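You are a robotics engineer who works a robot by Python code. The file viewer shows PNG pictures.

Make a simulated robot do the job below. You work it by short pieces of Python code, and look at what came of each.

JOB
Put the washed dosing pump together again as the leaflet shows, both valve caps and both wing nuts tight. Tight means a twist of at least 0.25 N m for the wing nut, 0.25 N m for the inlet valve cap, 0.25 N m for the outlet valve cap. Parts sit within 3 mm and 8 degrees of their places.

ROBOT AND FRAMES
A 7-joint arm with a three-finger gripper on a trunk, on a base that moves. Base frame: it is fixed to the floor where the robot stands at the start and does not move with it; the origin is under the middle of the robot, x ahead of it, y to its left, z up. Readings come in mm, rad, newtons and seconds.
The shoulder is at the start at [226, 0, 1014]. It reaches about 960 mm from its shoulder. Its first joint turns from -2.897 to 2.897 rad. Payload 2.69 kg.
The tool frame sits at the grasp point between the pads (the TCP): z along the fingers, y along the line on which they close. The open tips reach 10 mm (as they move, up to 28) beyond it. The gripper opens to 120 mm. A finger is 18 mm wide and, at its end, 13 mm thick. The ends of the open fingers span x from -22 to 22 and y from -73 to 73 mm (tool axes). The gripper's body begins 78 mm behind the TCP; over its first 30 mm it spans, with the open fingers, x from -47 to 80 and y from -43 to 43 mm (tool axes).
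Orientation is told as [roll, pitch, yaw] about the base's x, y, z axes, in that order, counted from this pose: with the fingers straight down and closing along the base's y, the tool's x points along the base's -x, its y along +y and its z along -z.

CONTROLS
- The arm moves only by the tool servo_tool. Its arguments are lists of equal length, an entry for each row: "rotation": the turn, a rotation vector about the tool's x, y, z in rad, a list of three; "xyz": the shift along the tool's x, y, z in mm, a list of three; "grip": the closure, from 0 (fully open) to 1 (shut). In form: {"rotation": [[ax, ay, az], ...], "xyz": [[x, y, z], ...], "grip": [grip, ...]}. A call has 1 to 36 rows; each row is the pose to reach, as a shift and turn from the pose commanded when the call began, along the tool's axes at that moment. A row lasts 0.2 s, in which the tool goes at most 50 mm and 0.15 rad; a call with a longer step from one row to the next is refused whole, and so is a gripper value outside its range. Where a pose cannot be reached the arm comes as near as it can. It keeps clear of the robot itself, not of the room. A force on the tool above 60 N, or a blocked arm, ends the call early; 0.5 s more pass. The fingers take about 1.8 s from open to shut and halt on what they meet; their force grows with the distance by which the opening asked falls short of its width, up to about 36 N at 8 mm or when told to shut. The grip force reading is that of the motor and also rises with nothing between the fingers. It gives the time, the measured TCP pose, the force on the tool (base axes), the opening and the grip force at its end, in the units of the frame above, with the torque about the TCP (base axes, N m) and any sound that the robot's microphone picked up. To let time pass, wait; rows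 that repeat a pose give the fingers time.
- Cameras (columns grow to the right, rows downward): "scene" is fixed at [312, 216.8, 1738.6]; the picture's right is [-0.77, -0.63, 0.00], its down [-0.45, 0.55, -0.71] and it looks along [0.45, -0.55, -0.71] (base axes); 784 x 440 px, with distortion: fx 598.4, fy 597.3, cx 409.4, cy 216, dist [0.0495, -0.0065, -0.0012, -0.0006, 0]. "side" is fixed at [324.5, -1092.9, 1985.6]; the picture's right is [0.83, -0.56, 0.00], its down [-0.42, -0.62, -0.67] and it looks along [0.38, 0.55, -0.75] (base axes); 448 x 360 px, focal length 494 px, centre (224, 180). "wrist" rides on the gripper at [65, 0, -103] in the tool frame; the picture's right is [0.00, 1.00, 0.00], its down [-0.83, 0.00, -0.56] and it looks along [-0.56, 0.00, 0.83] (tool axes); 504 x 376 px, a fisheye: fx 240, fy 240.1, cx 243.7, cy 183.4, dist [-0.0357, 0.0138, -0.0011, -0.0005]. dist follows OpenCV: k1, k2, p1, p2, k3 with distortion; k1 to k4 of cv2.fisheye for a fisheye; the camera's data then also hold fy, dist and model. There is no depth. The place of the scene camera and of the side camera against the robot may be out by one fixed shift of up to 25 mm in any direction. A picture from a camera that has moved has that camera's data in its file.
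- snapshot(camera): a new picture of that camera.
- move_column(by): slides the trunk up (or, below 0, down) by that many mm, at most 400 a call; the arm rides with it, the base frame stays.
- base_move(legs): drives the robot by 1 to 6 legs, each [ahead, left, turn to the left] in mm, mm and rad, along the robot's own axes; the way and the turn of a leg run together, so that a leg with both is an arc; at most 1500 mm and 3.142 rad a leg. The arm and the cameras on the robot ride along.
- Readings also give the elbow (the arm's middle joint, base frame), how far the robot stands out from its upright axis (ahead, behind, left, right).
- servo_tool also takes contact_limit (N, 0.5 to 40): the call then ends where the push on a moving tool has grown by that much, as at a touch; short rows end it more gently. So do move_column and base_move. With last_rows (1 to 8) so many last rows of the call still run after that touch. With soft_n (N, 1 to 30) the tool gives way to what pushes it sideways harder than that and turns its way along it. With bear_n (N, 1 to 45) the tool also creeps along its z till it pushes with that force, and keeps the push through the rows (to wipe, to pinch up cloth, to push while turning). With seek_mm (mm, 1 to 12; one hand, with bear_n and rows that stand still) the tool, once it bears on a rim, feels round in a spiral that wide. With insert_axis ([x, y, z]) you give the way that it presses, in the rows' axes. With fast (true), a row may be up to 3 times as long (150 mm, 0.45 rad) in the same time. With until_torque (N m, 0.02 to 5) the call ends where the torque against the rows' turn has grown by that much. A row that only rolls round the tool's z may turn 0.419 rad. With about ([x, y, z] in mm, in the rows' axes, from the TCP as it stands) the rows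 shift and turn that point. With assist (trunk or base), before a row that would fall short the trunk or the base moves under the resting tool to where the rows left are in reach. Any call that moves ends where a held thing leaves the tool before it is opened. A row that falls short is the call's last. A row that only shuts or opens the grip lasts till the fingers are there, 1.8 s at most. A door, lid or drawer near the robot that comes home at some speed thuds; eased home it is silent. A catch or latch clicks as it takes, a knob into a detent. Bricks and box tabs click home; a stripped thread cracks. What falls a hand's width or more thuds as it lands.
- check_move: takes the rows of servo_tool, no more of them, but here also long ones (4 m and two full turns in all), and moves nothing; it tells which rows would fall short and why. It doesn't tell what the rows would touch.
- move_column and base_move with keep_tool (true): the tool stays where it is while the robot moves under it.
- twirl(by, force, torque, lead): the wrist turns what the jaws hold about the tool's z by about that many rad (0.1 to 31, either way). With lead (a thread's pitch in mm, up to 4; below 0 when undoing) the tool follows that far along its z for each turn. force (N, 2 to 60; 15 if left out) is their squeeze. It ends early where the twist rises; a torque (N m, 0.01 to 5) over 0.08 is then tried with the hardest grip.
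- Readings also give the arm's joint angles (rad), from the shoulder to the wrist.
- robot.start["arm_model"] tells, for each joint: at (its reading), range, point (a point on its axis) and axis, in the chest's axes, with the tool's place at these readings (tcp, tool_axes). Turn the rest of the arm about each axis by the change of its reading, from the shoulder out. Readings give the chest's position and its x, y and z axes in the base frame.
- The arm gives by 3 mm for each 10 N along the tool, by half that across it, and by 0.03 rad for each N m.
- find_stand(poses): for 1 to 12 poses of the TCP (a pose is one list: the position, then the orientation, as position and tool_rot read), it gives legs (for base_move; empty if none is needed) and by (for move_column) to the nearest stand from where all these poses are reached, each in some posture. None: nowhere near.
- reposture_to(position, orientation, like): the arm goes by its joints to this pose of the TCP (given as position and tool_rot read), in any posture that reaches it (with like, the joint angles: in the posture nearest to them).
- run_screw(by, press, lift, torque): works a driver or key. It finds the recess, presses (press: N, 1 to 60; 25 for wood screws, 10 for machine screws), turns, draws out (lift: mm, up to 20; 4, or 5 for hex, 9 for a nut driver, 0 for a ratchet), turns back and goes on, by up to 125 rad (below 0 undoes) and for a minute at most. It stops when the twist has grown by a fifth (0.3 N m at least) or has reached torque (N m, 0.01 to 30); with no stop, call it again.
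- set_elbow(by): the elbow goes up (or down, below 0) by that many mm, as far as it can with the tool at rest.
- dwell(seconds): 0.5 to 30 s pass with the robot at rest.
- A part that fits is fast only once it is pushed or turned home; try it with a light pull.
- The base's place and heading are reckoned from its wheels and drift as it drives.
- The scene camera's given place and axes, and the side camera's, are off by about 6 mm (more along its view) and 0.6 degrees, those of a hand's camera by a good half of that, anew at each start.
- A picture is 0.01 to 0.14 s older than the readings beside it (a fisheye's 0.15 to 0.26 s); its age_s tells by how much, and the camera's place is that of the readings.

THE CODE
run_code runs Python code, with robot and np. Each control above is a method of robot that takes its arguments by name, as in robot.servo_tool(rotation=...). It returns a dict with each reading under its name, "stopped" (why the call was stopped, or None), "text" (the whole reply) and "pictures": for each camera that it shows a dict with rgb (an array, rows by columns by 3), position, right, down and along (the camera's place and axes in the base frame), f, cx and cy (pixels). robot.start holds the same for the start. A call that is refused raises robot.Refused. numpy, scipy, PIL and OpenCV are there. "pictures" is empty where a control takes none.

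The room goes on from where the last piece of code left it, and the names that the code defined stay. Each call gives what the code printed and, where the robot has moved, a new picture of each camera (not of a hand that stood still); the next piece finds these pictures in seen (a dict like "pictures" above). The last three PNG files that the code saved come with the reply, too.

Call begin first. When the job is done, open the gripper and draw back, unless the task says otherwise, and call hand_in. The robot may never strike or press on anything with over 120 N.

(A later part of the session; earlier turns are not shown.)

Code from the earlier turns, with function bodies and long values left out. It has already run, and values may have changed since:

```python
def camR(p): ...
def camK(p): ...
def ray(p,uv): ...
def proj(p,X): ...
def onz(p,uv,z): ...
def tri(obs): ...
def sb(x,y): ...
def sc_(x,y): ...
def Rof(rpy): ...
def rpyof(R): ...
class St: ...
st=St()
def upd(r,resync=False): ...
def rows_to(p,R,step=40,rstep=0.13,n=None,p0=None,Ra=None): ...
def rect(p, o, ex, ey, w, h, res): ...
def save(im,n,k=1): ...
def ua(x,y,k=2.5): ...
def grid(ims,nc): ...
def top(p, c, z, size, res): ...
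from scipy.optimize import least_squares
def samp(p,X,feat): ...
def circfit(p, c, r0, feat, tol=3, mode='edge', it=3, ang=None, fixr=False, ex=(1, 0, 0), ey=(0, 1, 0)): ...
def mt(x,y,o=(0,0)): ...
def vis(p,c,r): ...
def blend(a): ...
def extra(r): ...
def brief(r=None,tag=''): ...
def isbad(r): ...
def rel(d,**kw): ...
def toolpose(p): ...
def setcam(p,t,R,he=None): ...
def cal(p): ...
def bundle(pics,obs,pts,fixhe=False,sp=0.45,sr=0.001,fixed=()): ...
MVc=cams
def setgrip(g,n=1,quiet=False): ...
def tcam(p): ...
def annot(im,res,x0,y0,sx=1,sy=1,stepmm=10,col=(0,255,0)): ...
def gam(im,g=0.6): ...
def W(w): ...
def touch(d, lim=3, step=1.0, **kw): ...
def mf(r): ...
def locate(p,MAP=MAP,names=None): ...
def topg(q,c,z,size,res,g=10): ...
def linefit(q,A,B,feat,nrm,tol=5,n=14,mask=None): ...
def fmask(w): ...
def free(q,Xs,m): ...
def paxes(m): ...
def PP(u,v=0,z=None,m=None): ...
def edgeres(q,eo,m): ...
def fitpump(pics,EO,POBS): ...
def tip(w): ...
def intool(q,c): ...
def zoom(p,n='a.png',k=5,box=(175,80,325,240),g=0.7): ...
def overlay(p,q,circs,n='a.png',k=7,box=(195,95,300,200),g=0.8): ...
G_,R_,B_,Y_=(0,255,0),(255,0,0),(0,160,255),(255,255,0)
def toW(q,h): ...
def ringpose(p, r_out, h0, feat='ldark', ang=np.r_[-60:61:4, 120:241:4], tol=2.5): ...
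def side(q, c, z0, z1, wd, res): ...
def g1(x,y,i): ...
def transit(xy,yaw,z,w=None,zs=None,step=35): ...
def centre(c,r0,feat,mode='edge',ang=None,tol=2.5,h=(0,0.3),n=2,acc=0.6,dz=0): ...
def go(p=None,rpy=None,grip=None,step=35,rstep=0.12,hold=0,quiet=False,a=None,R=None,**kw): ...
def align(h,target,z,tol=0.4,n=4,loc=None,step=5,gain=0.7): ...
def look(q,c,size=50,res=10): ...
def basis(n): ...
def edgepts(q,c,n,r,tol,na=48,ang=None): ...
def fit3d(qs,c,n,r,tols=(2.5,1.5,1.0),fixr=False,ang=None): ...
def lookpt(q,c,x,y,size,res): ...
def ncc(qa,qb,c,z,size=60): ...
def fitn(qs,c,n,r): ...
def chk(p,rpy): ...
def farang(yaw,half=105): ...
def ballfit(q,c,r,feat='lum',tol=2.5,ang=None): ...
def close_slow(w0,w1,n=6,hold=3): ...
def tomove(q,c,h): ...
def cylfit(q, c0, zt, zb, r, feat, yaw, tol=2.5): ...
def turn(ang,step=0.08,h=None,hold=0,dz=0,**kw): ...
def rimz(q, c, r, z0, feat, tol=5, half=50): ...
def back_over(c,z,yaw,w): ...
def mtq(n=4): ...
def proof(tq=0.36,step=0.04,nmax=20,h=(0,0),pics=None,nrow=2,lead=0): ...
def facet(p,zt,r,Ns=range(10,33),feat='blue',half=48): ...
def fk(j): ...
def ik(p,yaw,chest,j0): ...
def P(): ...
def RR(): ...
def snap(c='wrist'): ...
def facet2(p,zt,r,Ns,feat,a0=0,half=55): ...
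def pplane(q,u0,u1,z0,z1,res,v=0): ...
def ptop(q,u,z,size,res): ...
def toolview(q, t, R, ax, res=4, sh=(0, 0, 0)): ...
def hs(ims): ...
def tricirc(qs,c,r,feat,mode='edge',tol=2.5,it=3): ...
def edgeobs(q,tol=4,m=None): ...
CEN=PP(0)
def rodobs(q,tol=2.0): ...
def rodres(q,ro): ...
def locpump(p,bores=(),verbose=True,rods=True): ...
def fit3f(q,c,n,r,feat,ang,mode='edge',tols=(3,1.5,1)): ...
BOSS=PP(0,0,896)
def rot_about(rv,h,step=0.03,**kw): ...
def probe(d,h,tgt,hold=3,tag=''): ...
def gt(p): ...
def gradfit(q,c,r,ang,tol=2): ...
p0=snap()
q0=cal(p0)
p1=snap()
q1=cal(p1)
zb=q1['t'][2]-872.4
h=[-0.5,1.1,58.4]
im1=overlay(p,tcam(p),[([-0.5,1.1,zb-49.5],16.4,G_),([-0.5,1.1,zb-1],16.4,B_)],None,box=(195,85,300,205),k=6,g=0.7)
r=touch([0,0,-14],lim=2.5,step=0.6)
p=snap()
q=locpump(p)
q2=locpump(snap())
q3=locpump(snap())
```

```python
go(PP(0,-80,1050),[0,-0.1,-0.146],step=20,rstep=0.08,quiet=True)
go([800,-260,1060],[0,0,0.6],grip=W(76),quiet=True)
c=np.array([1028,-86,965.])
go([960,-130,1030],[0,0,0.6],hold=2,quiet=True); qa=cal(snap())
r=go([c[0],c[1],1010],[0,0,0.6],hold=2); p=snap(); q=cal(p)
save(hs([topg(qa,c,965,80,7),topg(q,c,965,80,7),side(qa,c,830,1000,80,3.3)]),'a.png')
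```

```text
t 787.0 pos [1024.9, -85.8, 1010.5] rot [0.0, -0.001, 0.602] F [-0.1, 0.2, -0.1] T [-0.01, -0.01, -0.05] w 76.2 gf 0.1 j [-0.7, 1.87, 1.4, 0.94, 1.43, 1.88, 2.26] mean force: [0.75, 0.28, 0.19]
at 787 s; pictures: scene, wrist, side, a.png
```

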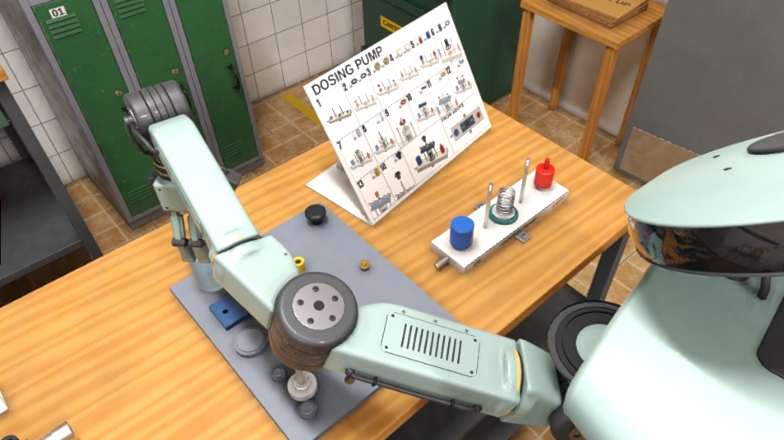

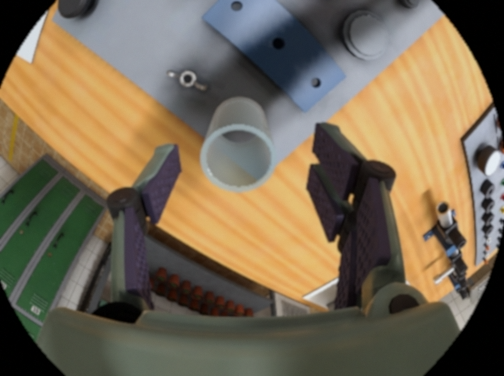

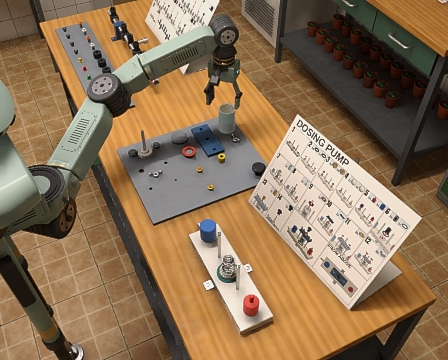

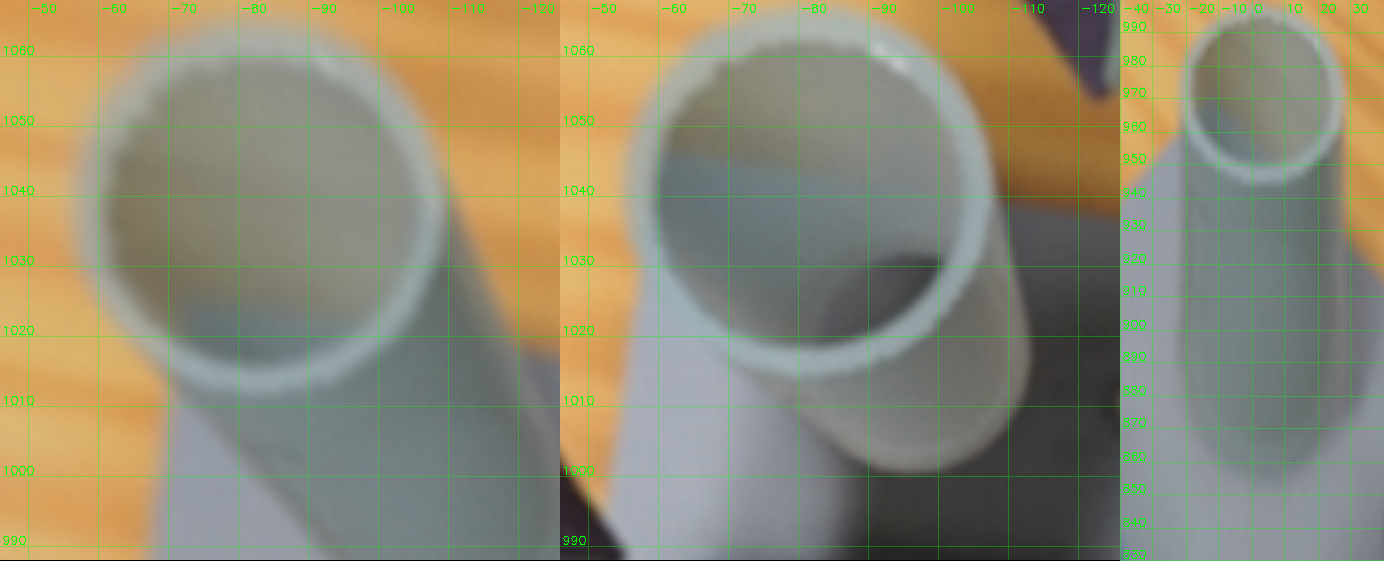

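```python
r=go([1043,-80,1000],hold=2,quiet=True); p=snap(); q=cal(p)
def barrelfit(qs,x0,zb=872.4,fixr=None,tols=(3,1.5,1),yaws=None):
    x=np.array(x0,float)
    for tol in tols:
        D=[]
        for qq in qs:
            d=x[:2]-qq['position'][:2]; a=np.degrees(np.arctan2(d[1],d[0]))
            D.append((qq,edgepts(qq,[x[0],x[1],x[2]],[0,0,1],x[3],tol,ang=a+np.arange(-100,101,5.)),edgepts(qq,[x[0],x[1],zb],[0,0,1],x[3],tol,ang=a+180+np.arange(-60,61,5.))))
        def f(y):
            o=[]
            for qq,a,b in D:
                for uv,z in ((a,y[2]),(b,zb)):
                    Xp=onz(qq,uv,z); o.append(np.hypot(Xp[:,0]-y[0],Xp[:,1]-y[1])-y[3])
            return np.concatenate(o+[[0 if fixr is None else (y[3]-fixr)*30]])
        so=least_squares(f,x,loss='cauchy',f_scale=0.3); x=so.x
    return x,np.median(abs(so.fun)).round(2)
xb,e=barrelfit([q],[1043,-80,960.5,27]); print(xb,e,q['t'])
print(gradfit(q,xb[:3],22.8,np.arange(0,360,6.)))
overlay(p,q,[(xb[:3],xb[3],G_),(xb[:3],22.7,Y_),([xb[0],xb[1],872.4],xb[3],B_)],box=(185,70,310,200),k=7,g=0.8)
```

```text
[1043.71  -80.71  957.17   27.62] 0.09 [1041.81  -80.85  999.15]
(array([1043.18,  -80.64,  957.17]), np.float64(0.20238244576021458))
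at 788 s; pictures: scene, wrist, side, a.png
```

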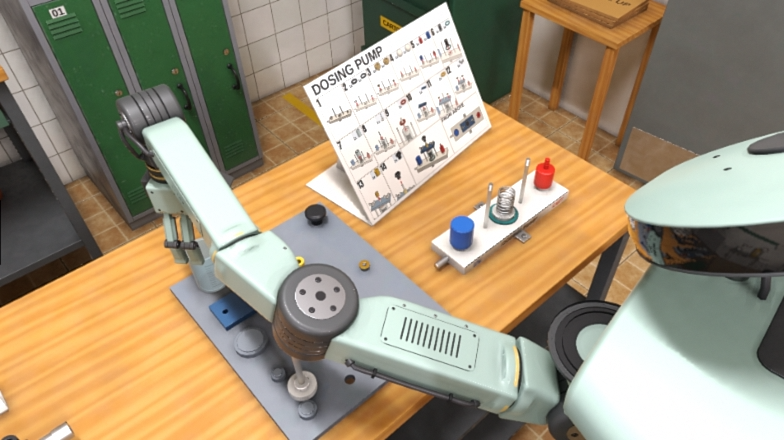

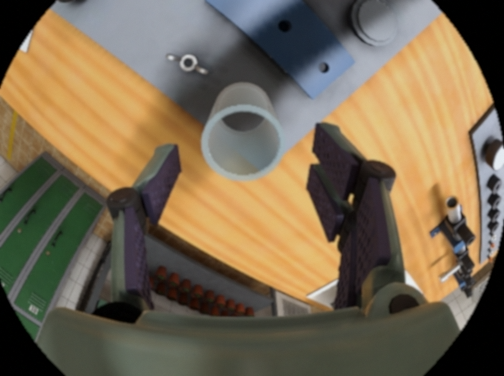

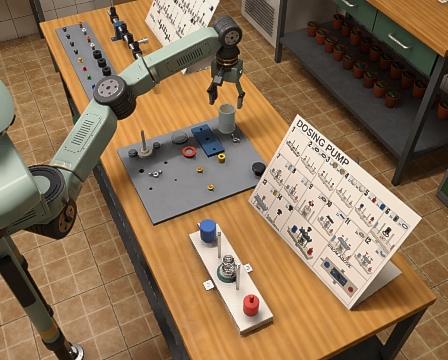

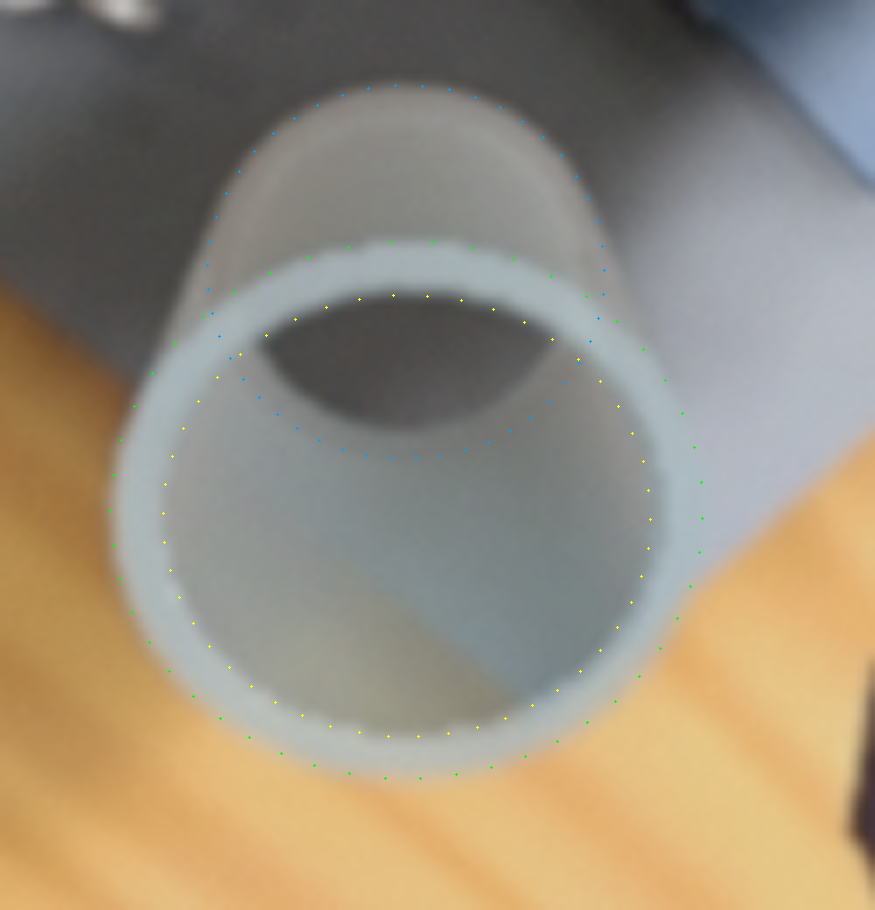

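```python
setgrip(W(66),1,True)
d=tomove(q,xb[:3],[0,0.3,1]); r=touch(d+[0,0,10],lim=3,step=4); assert not r['stopped']
p=snap(); q=cal(p); xb,e=barrelfit([q],xb,fixr=27.5,tols=(2,1)); print(xb,e,q['t'],intool(q,xb[:3]))
d=tomove(q,xb[:3],[0,0.3,1]); d[:2]*=0.7; r=touch(d,lim=3,step=3); assert not r['stopped']
r=setgrip(W(46.5),4)
p1=snap(); q1=cal(p1); zb=q1['t'][2]-872.4; print(q1['t'])
r=rel([0,0,15],step=3,hold=2)
p=snap()
def heldbarrel(p,zb):
    tq=tcam(p); a=gradfit(tq,[0,0.3,zb-85],27.5,np.r_[110:251:4.],tol=2.5); a2=gradfit(tq,[0,0.3,zb-85],23,np.r_[-60:61:4.],tol=2.5); b=gradfit(tq,[0,0.3,zb],27.5,np.r_[-60:61:4.],tol=2.5); print('top far',a,'top near inner',a2,'foot',b); return a[0],b[0]
heldbarrel(p1,zb); heldbarrel(p,zb)
save(hs([overlay(pp,tcam(pp),[([0,0.3,zb-85],27.5,G_),([0,0.3,zb],27.5,B_)],None,box=(175,80,320,240),k=5,g=0.8) for pp in (p1,p)]),'a.png')
```

```text
t 790.4 pos [1045.6, -80.7, 970.6] rot [0.001, -0.002, 0.607] F [-0.4, 0.1, 0.1] T [0.02, 0.03, 0.01] w 66.1 gf 0.0 j [-0.67, 1.81, 1.44, 0.88, 1.46, 1.82, 2.29]
[1043.85  -79.18  957.82   27.5 ] 0.08 [1046.54  -80.18  969.85] [ 1.68  2.34 12.03]
 t 791.6 pos [1042.6, -79.8, 959.0] rot [0.0, -0.001, 0.604] F [0.3, -0.2, 0.2] T [0.01, -0.04, -0.01] w 66.1 gf 0.2 j [-0.68, 1.8, 1.44, 0.92, 1.47, 1.81, 2.28]
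 t 793.1 pos [1042.5, -79.8, 959.1] rot [0.001, -0.003, 0.6] F [-0.2, -0.3, -0.1] T [-0.03, -0.04, -0.02] w 54.2 gf 30.6 j [-0.68, 1.8, 1.44, 0.92, 1.47, 1.81, 2.28] mean force: [0.12, 0.15, -0.15]
[1044.18  -80.25  959.03]
 t 794.8 pos [1042.6, -80.3, 973.3] rot [0.001, -0.003, 0.6] F [0.4, 0.3, 0.3] T [0.05, 0.03, 0.0] w 54.2 gf 30.3 j [-0.67, 1.82, 1.44, 0.89, 1.46, 1.83, 2.3] mean force: [0.21, 0.31, -0.76]
top far (array([-0.17,  0.72,  1.63]), np.float64(0.1074279355950889)) top near inner (array([1.22, 1.17, 1.63]), np.float64(0.2420263806534102)) foot (array([ 1.35,  0.62, 86.63]), np.float64(0.0952173513353678))
top far (array([-0.14,  0.79,  1.63]), np.float64(0.09138182711026488)) top near inner (array([1.28, 1.47, 1.63]), np.float64(0.1882250624406545)) foot (array([ 1.39,  0.6 , 86.63]), np.float64(0.08962006040741954))
at 795 s; pictures: scene, wrist, side, a.png
```

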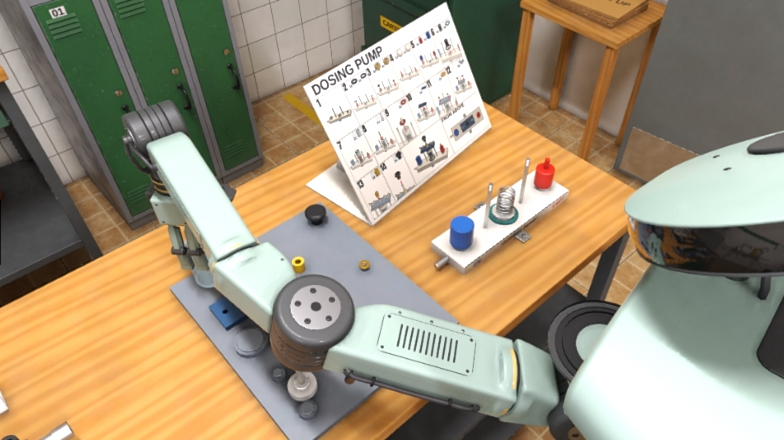

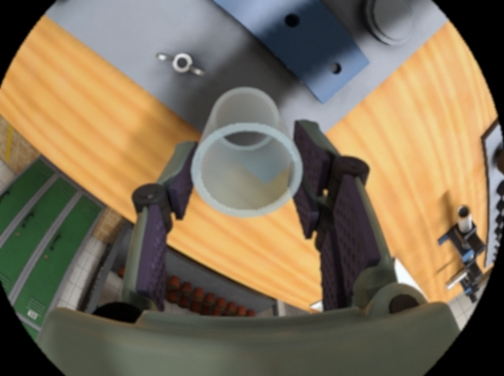

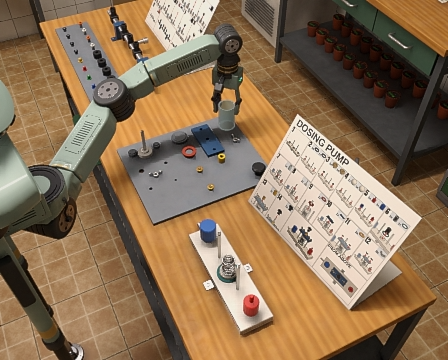

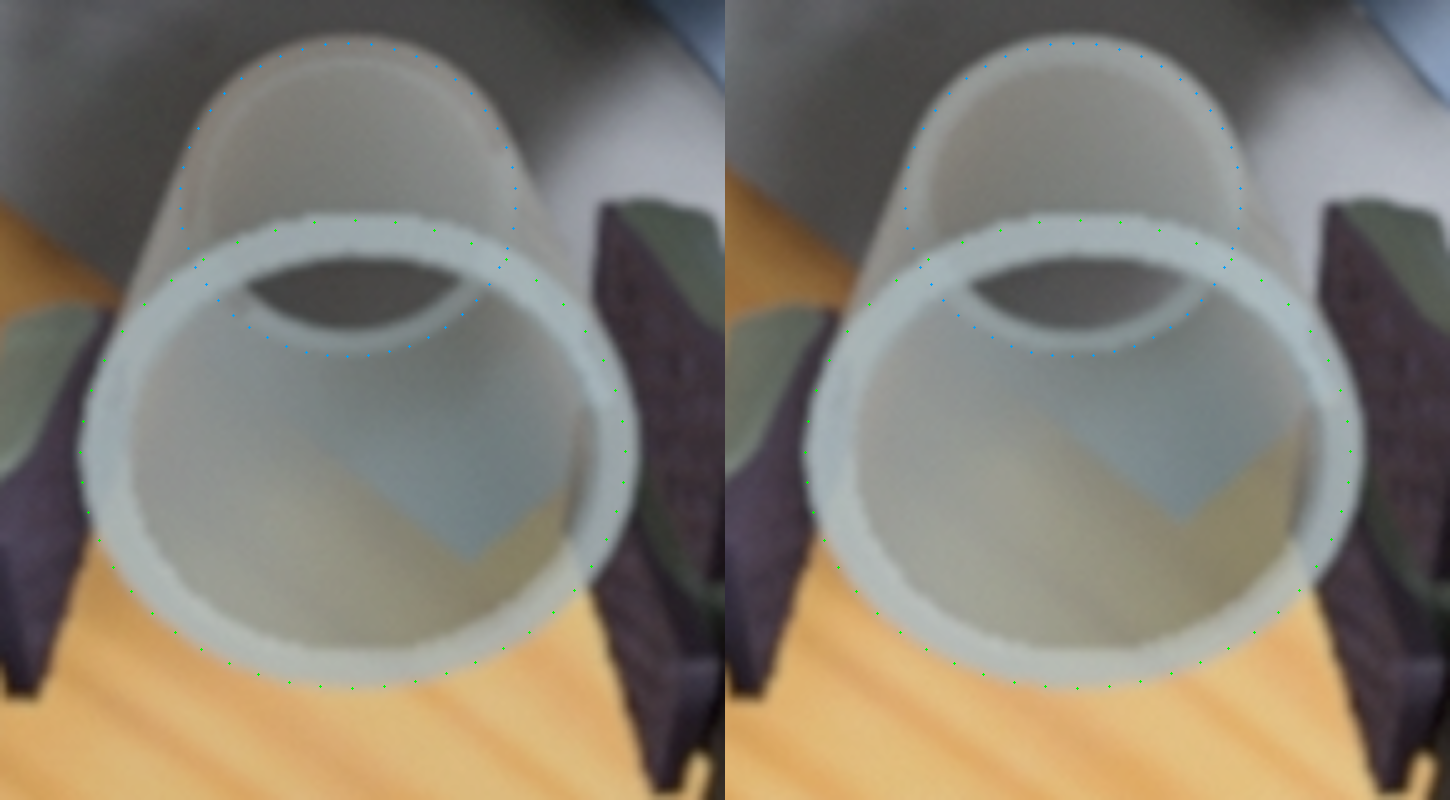

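```python
r=go([1020,-100,1010],step=20,quiet=True); assert not isbad(r)
r=go([830,-290,1100],[0,0,0.87],step=28,quiet=True); assert not isbad(r)
r=go([CEN[0],CEN[1],1100],step=28,quiet=True); assert not isbad(r)
r=go([CEN[0],CEN[1],1050],step=12,hold=2,quiet=True)
h=[1.3,0.65,86.6]
p,q=align(h,BOSS,1040,n=2,tol=0.8); heldbarrel(p,zb)
r=touch([0,0,-50],lim=2.5,step=4); assert not r['stopped']
p,q=align(h,BOSS,986.5,n=4,tol=0.35); heldbarrel(p,zb)
overlay(p,q,[(PP(0,0,887),30,R_),(toW(q,h),27.5,B_)],box=(175,65,320,225),k=6,g=0.8)
```

```text
t 797.0 pos [976.2, -141.8, 1029.7] rot [0.001, -0.002, 0.664] F [-0.5, 0.0, -0.6] T [-0.01, 0.0, -0.01] w 48.2 gf 1.4 j [-0.79, 1.9, 1.33, 1.25, 1.33, 1.89, 1.95] stopped in row 4: the held thing left the tool; the commanded pose is now the measured one
Traceback (most recent call last):
  File "code102", line 3, in <module>
    r=go([830,-290,1100],[0,0,0.87],step=28,quiet=True); assert not isbad(r)
                                                                ^^^^^^^^^^^^
AssertionError
at 797 s; pictures: scene, wrist, side
```

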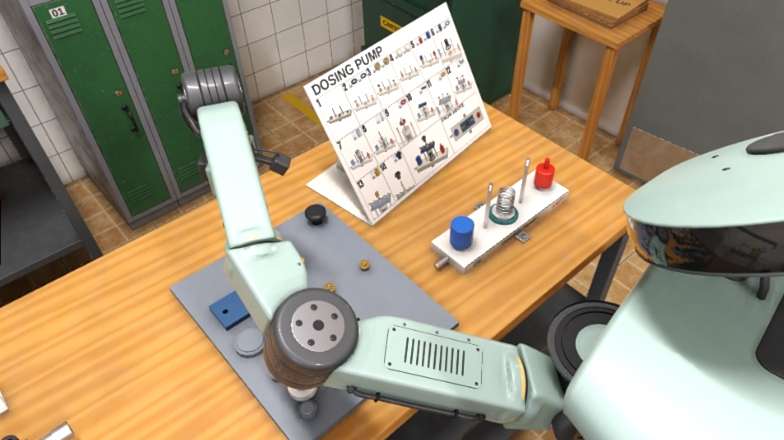

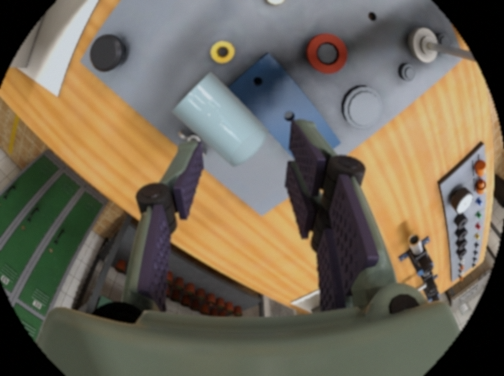

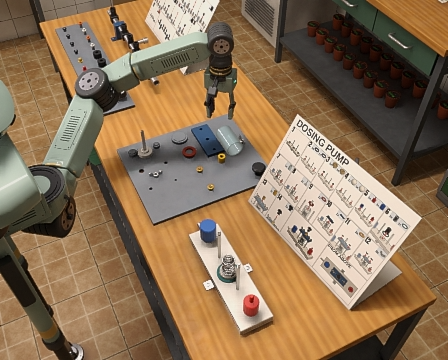

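```python
for l in st.log[-5:]: print(l['time'],l['position'],l['wrist_force'],l['wrist_torque'],l['gripper_width'],l['gripper_force'],extra(l))
r=upd(robot.dwell(seconds=2)); brief(r)
setgrip(W(100),1,True)
p=snap(); q=cal(p); LB=[q]
save(hs([topg(q,(990,-150),890,220,3.5,20),topg(MVc[3],(990,-150),885,220,3.5,20)]),'a.png')
```

```text
791.6 [1042.6, -79.8, 959.0] [0.3, -0.2, 0.2] [0.01, -0.04, -0.01] 66.1 0.2 []
793.1 [1042.5, -79.8, 959.1] [-0.2, -0.3, -0.1] [-0.03, -0.04, -0.02] 54.2 30.6 ['mean force: [0.12, 0.15, -0.15]']
794.8 [1042.6, -80.3, 973.3] [0.4, 0.3, 0.3] [0.05, 0.03, 0.0] 54.2 30.3 ['mean force: [0.21, 0.31, -0.76]']
795.9 [1019.4, -102.9, 1010.1] [0.1, 0.1, 0.0] [-0.01, 0.01, 0.0] 54.7 0.0 []
797.0 [976.2, -141.8, 1029.7] [-0.5, 0.0, -0.6] [-0.01, 0.0, -0.01] 48.2 1.4 ['stopped in row 4: the held thing left the tool; the commanded pose is now the measured one']
 t 799.0 pos [975.8, -142.1, 1030.2] rot [0.0, -0.006, 0.661] F [0.2, -1.0, -0.5] T [-0.01, -0.01, -0.03] w 46.5 gf 0.3 j [-0.79, 1.9, 1.33, 1.25, 1.33, 1.89, 1.95] mean force: [-0.08, 0.07, -0.13]
at 800 s; pictures: scene, wrist, side, a.png
```

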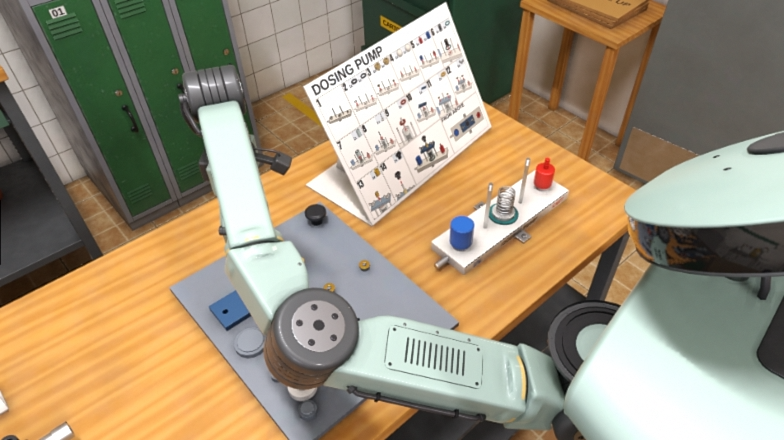

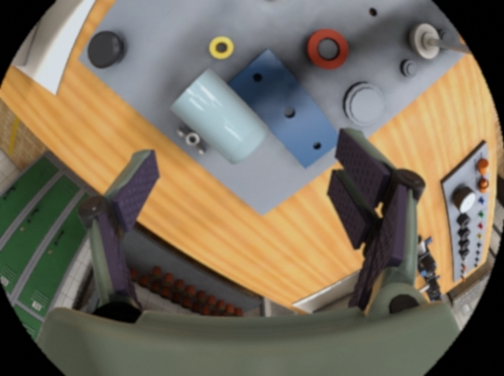

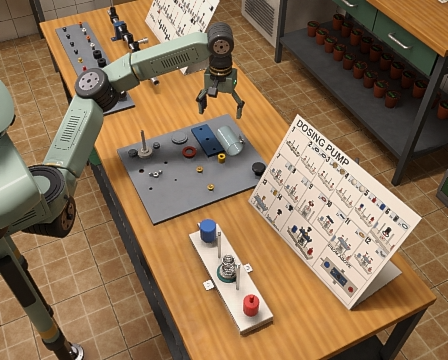

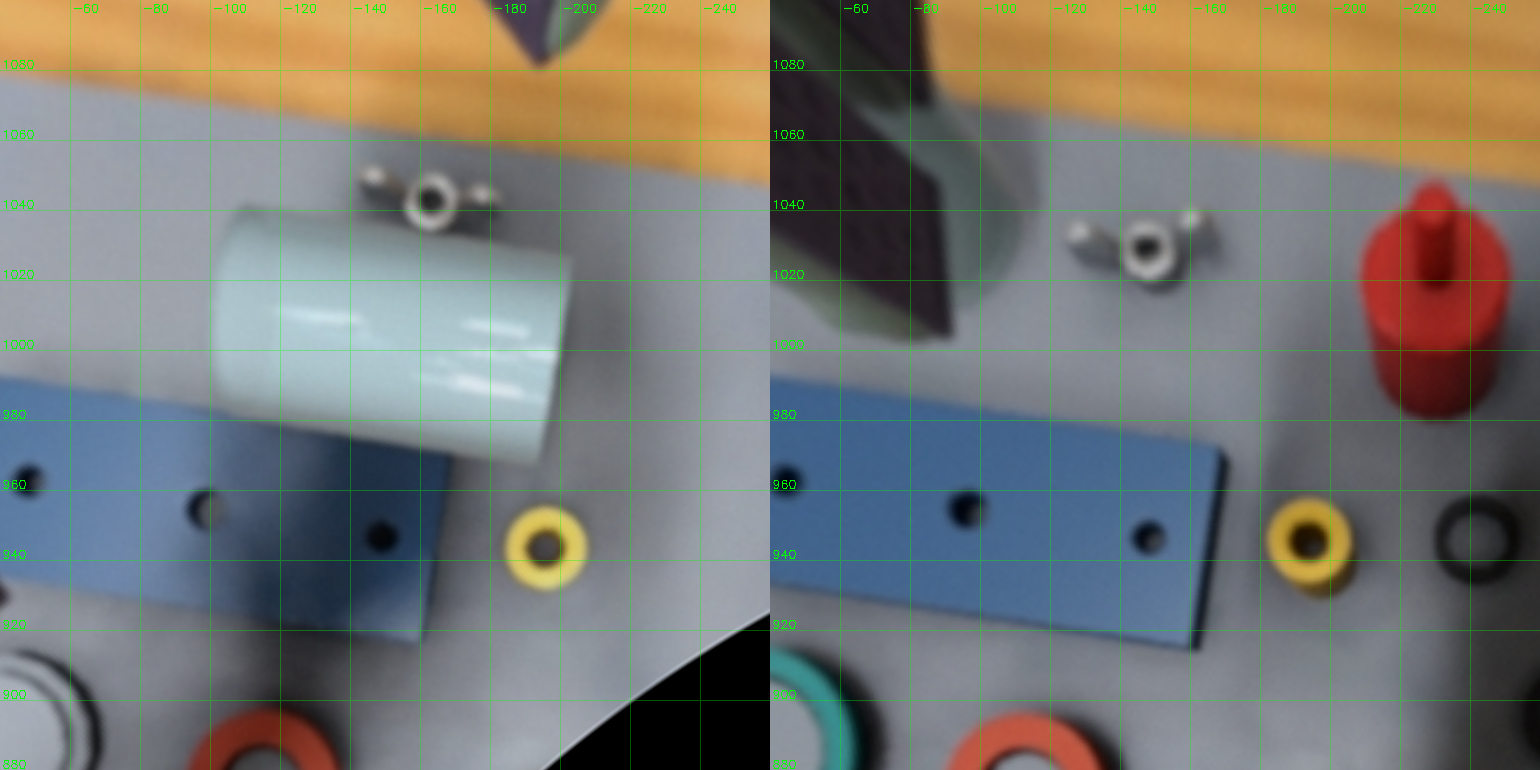

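```python
import inspect
print(st.cp, rpyof(st.cR), st.grip, st.last['joints'] if 'joints' in st.last else st.last.keys())
p=snap(); save(p['rgb'],'a.png',2)
s=snap('scene'); save(s['rgb'],'b.png',2)
s2=snap('side'); save(s2['rgb'],'c.png',2)
```

```text
[ 977.  -142.4 1029.7] [ 0.   -0.    0.66] 0.16666666666666663 dict_keys(['stopped', 'text', 'time', 'position', 'tool_rot', 'wrist_force', 'mean force', 'wrist_torque', 'gripper_width', 'gripper_force', 'joint angles', 'elbow', "joints allow a turn about the tool's z of", 'trunk travel left (down, up)', 'robot x, y, heading', 'stands out', 'chest position', 'chest axes', 'pictures'])
at 800 s; pictures: a.png, b.png, c.png
```

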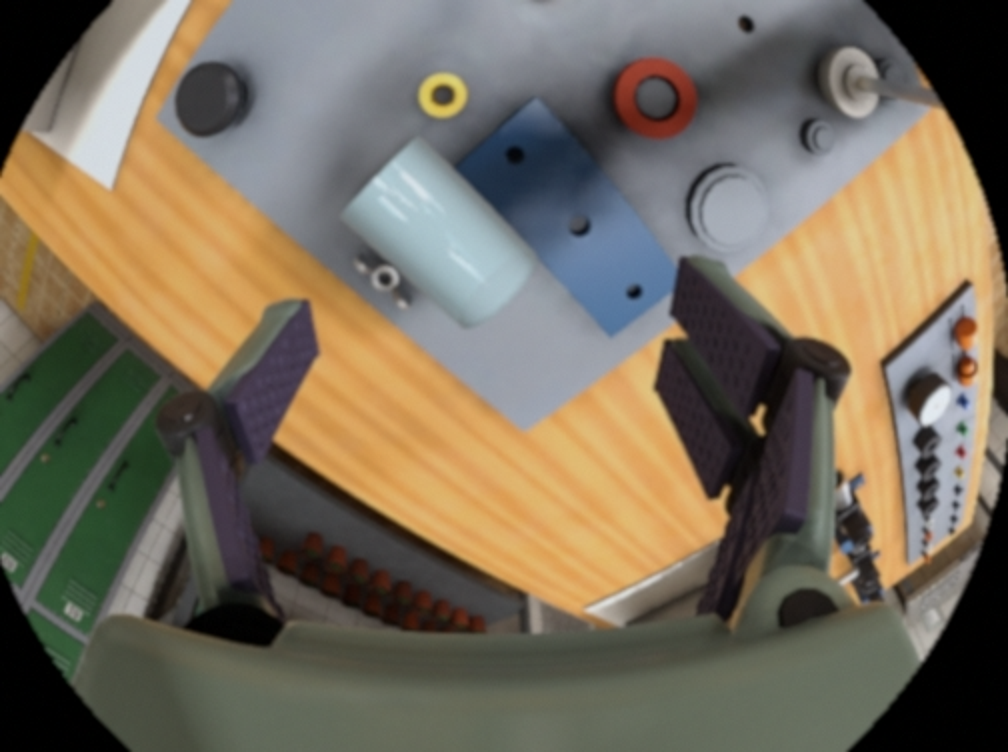

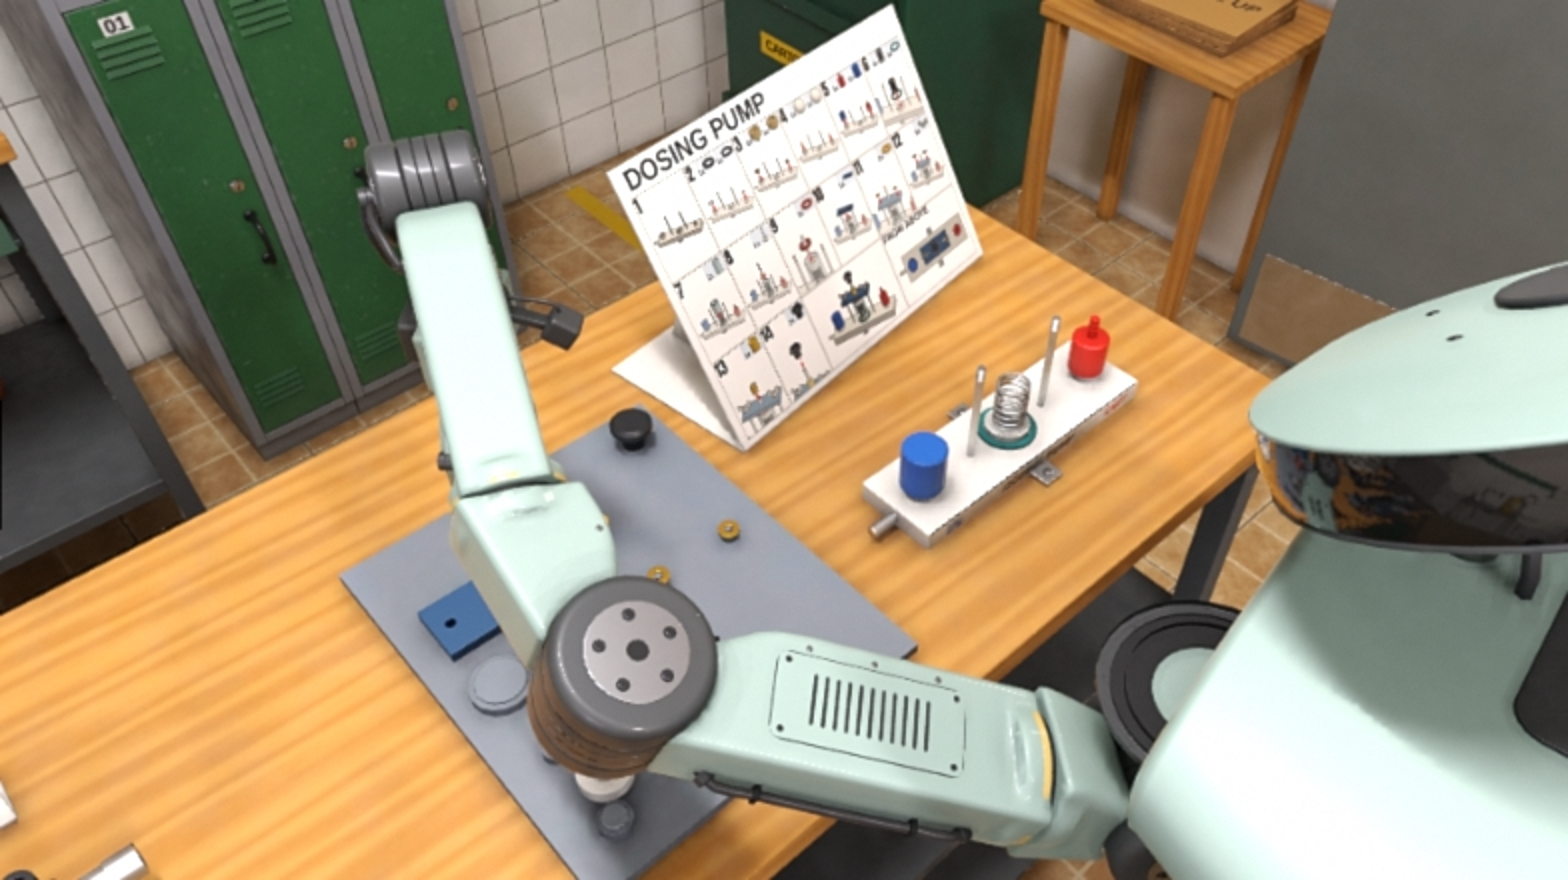

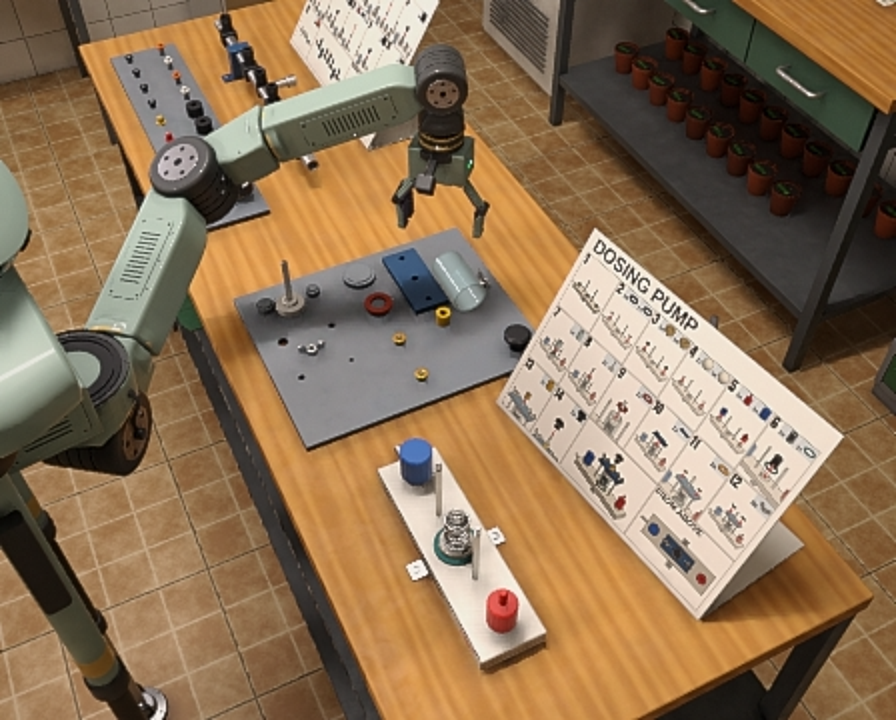

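```python
r=go([1003,-135,1005],[0,0,1.43],grip=W(80),step=20,hold=2)
p=snap(); q=cal(p); save(p['rgb'],'a.png',2)
save(topg(q,[1003,-150],900,160,5),'b.png')
save(topg(q,[1003,-150],884,160,5),'c.png')
pb1=p
```

```text
t 802.1 pos [1000.5, -135.6, 1005.8] rot [-0.005, -0.005, 1.426] F [-0.2, -0.4, 0.6] T [0.01, -0.01, 0.0] w 80.6 gf 0.0 j [-0.75, 1.89, 1.42, 1.16, 1.33, 1.83, 1.25] mean force: [0.52, 0.03, -0.07]
at 802 s; pictures: scene, wrist, side, a.png, b.png, c.png
```

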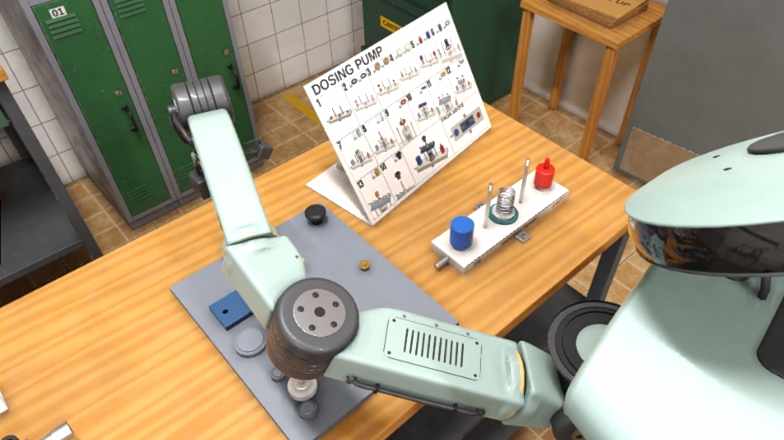

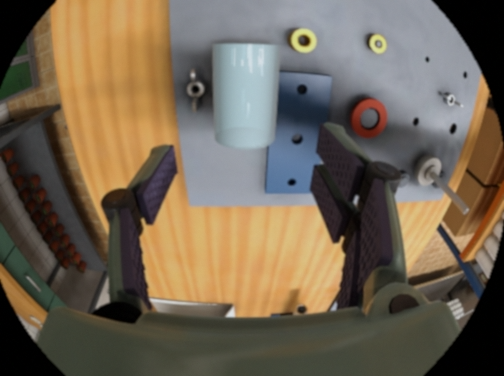

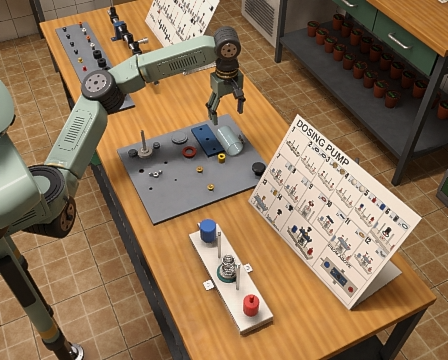

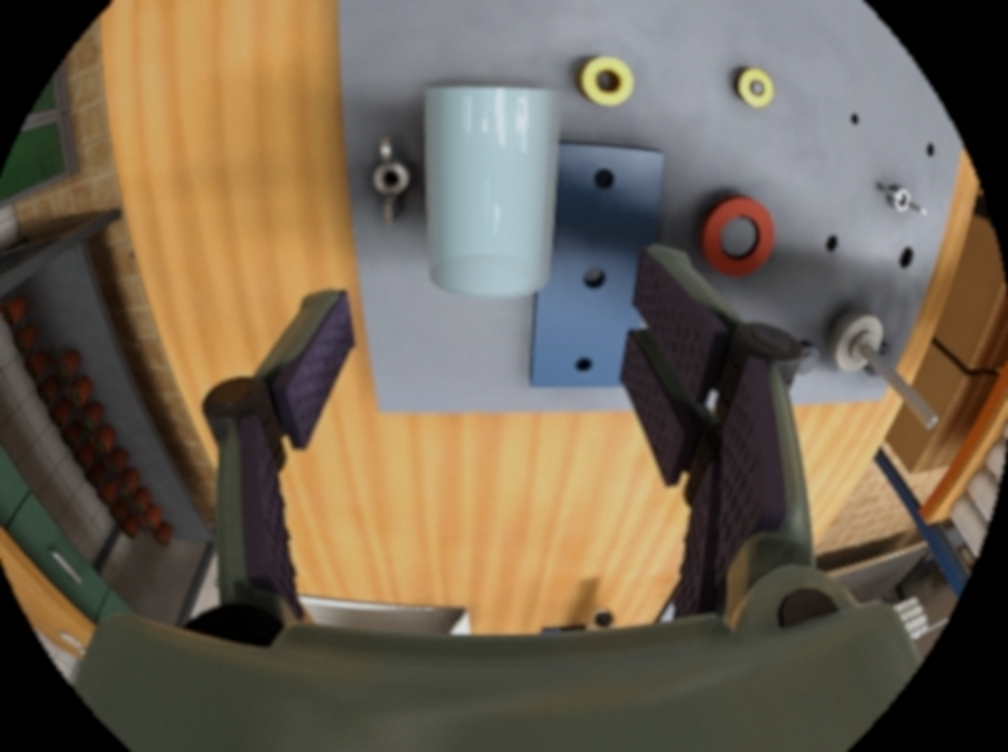

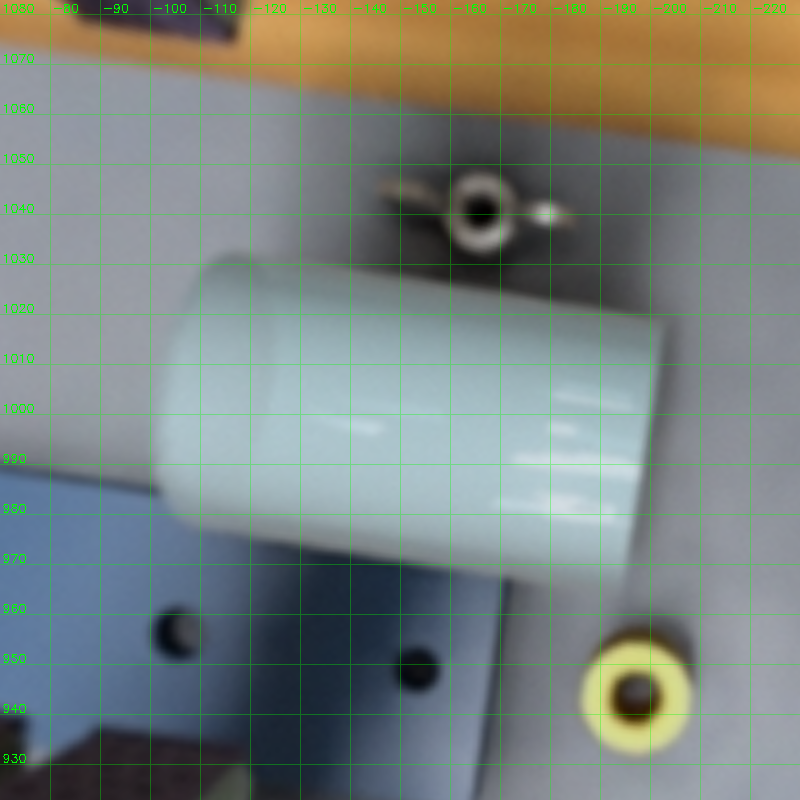

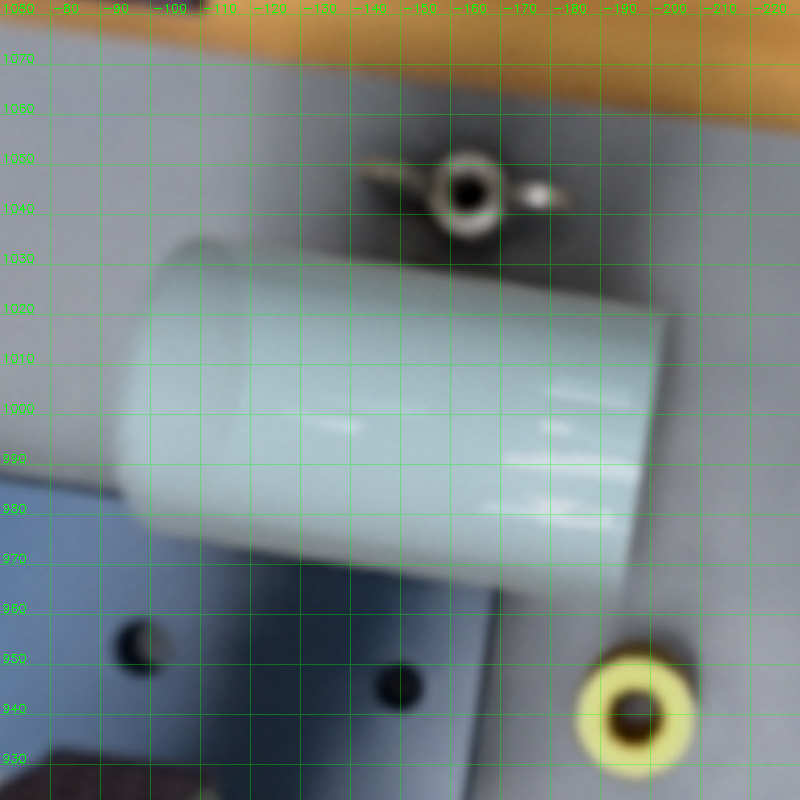

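```python
r=go([1002.7,-133.3,962],[0,0,1.425],grip=W(63),step=12,hold=3)
p=snap(); q=cal(p); print(q['t']); save(p['rgb'],'a.png',2)
tq=tcam(p); zt=q['t'][2]-900
im=rect(tq,[90,-60,zt],[0,1,0],[-1,0,0],120,140,5); save(annot(im,5,-60,90,1,-1,10),'b.png')
pb2=p
```

```text
t 803.6 pos [1000.0, -135.2, 962.5] rot [-0.005, -0.005, 1.426] F [1.1, 0.1, 0.8] T [-0.03, 0.03, -0.03] w 63.4 gf 0.2 j [-0.78, 1.84, 1.44, 1.24, 1.36, 1.77, 1.22] mean force: [0.27, 0.0, -0.24]
[1001.63 -134.96  962.38]
at 804 s; pictures: scene, wrist, side, a.png, b.png
```

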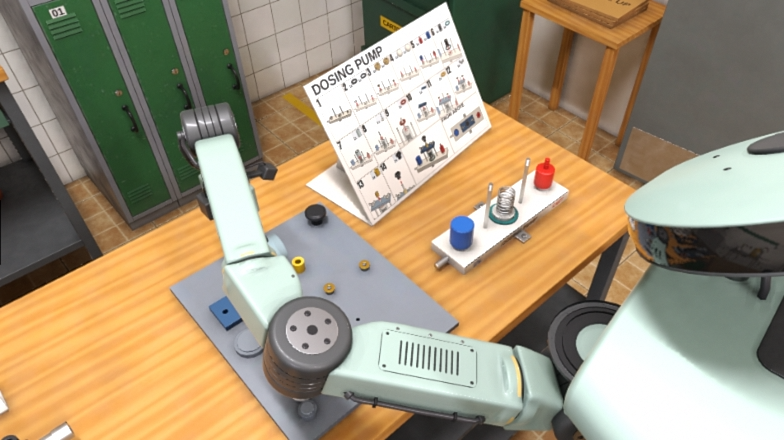

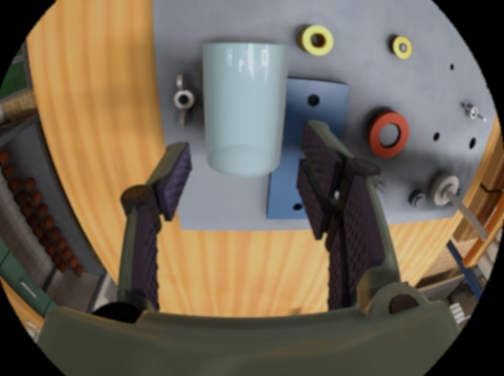

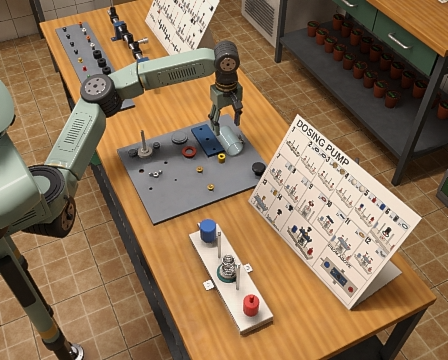

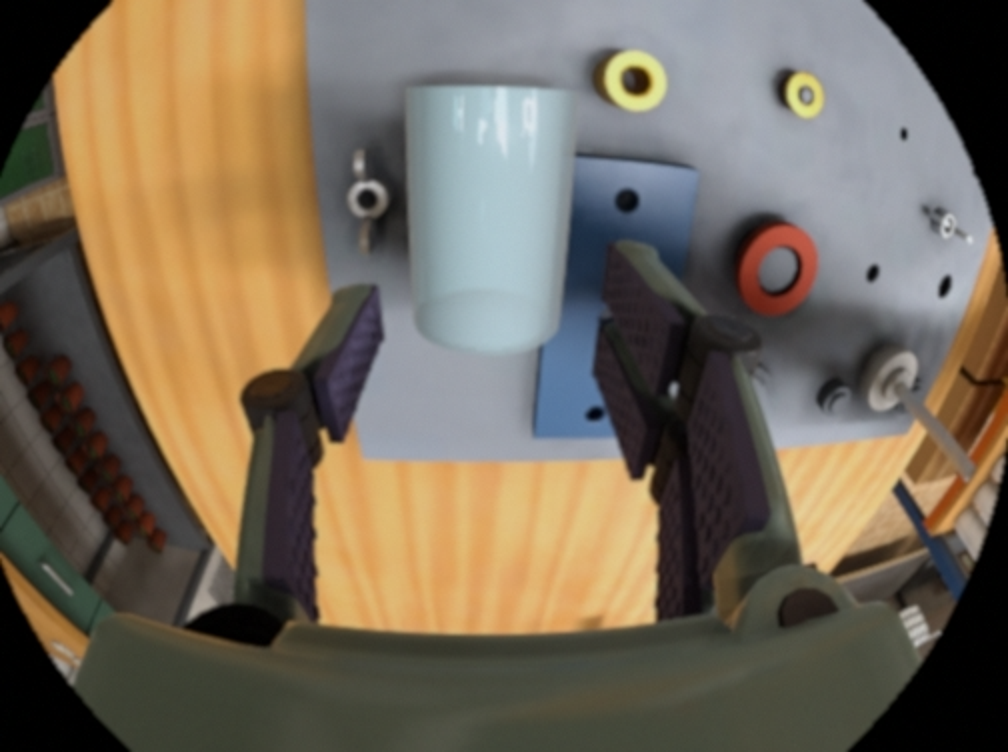

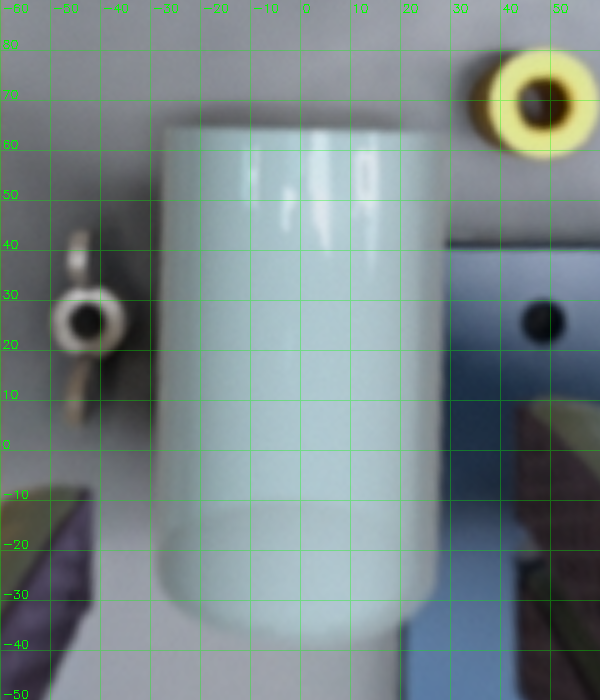

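```python
r=touch([0,0,-44.5],lim=3,step=4,hold=2)
p=snap(); save(p['rgb'],'a.png',2)
if not isbad(r):
    setgrip(W(57)); setgrip(W(44),n=2)
    p=snap(); save(p['rgb'],'b.png',2)
```

```text
t 806.6 pos [1001.4, -133.8, 918.4] rot [-0.005, -0.005, 1.426] F [-0.2, 0.3, 0.1] T [-0.01, -0.01, 0.0] w 63.4 gf 0.0 j [-0.8, 1.78, 1.48, 1.29, 1.4, 1.71, 1.21] mean force: [0.15, 0.08, 0.24]
 t 807.2 pos [1001.5, -133.8, 918.4] rot [-0.005, -0.005, 1.426] F [-0.3, -1.0, -0.1] T [0.02, -0.02, 0.02] w 57.2 gf 0.7 j [-0.8, 1.78, 1.48, 1.29, 1.4, 1.71, 1.21] mean force: [-0.23, -0.14, 0.19]
 t 808.2 pos [1001.4, -133.8, 918.6] rot [-0.005, -0.005, 1.426] F [-0.4, -0.4, 0.4] T [0.02, 0.02, 0.04] w 54.9 gf 34.1 j [-0.8, 1.78, 1.48, 1.29, 1.4, 1.71, 1.21] mean force: [0.03, 0.06, -0.11]
at 808 s; pictures: scene, wrist, side, a.png, b.png
```

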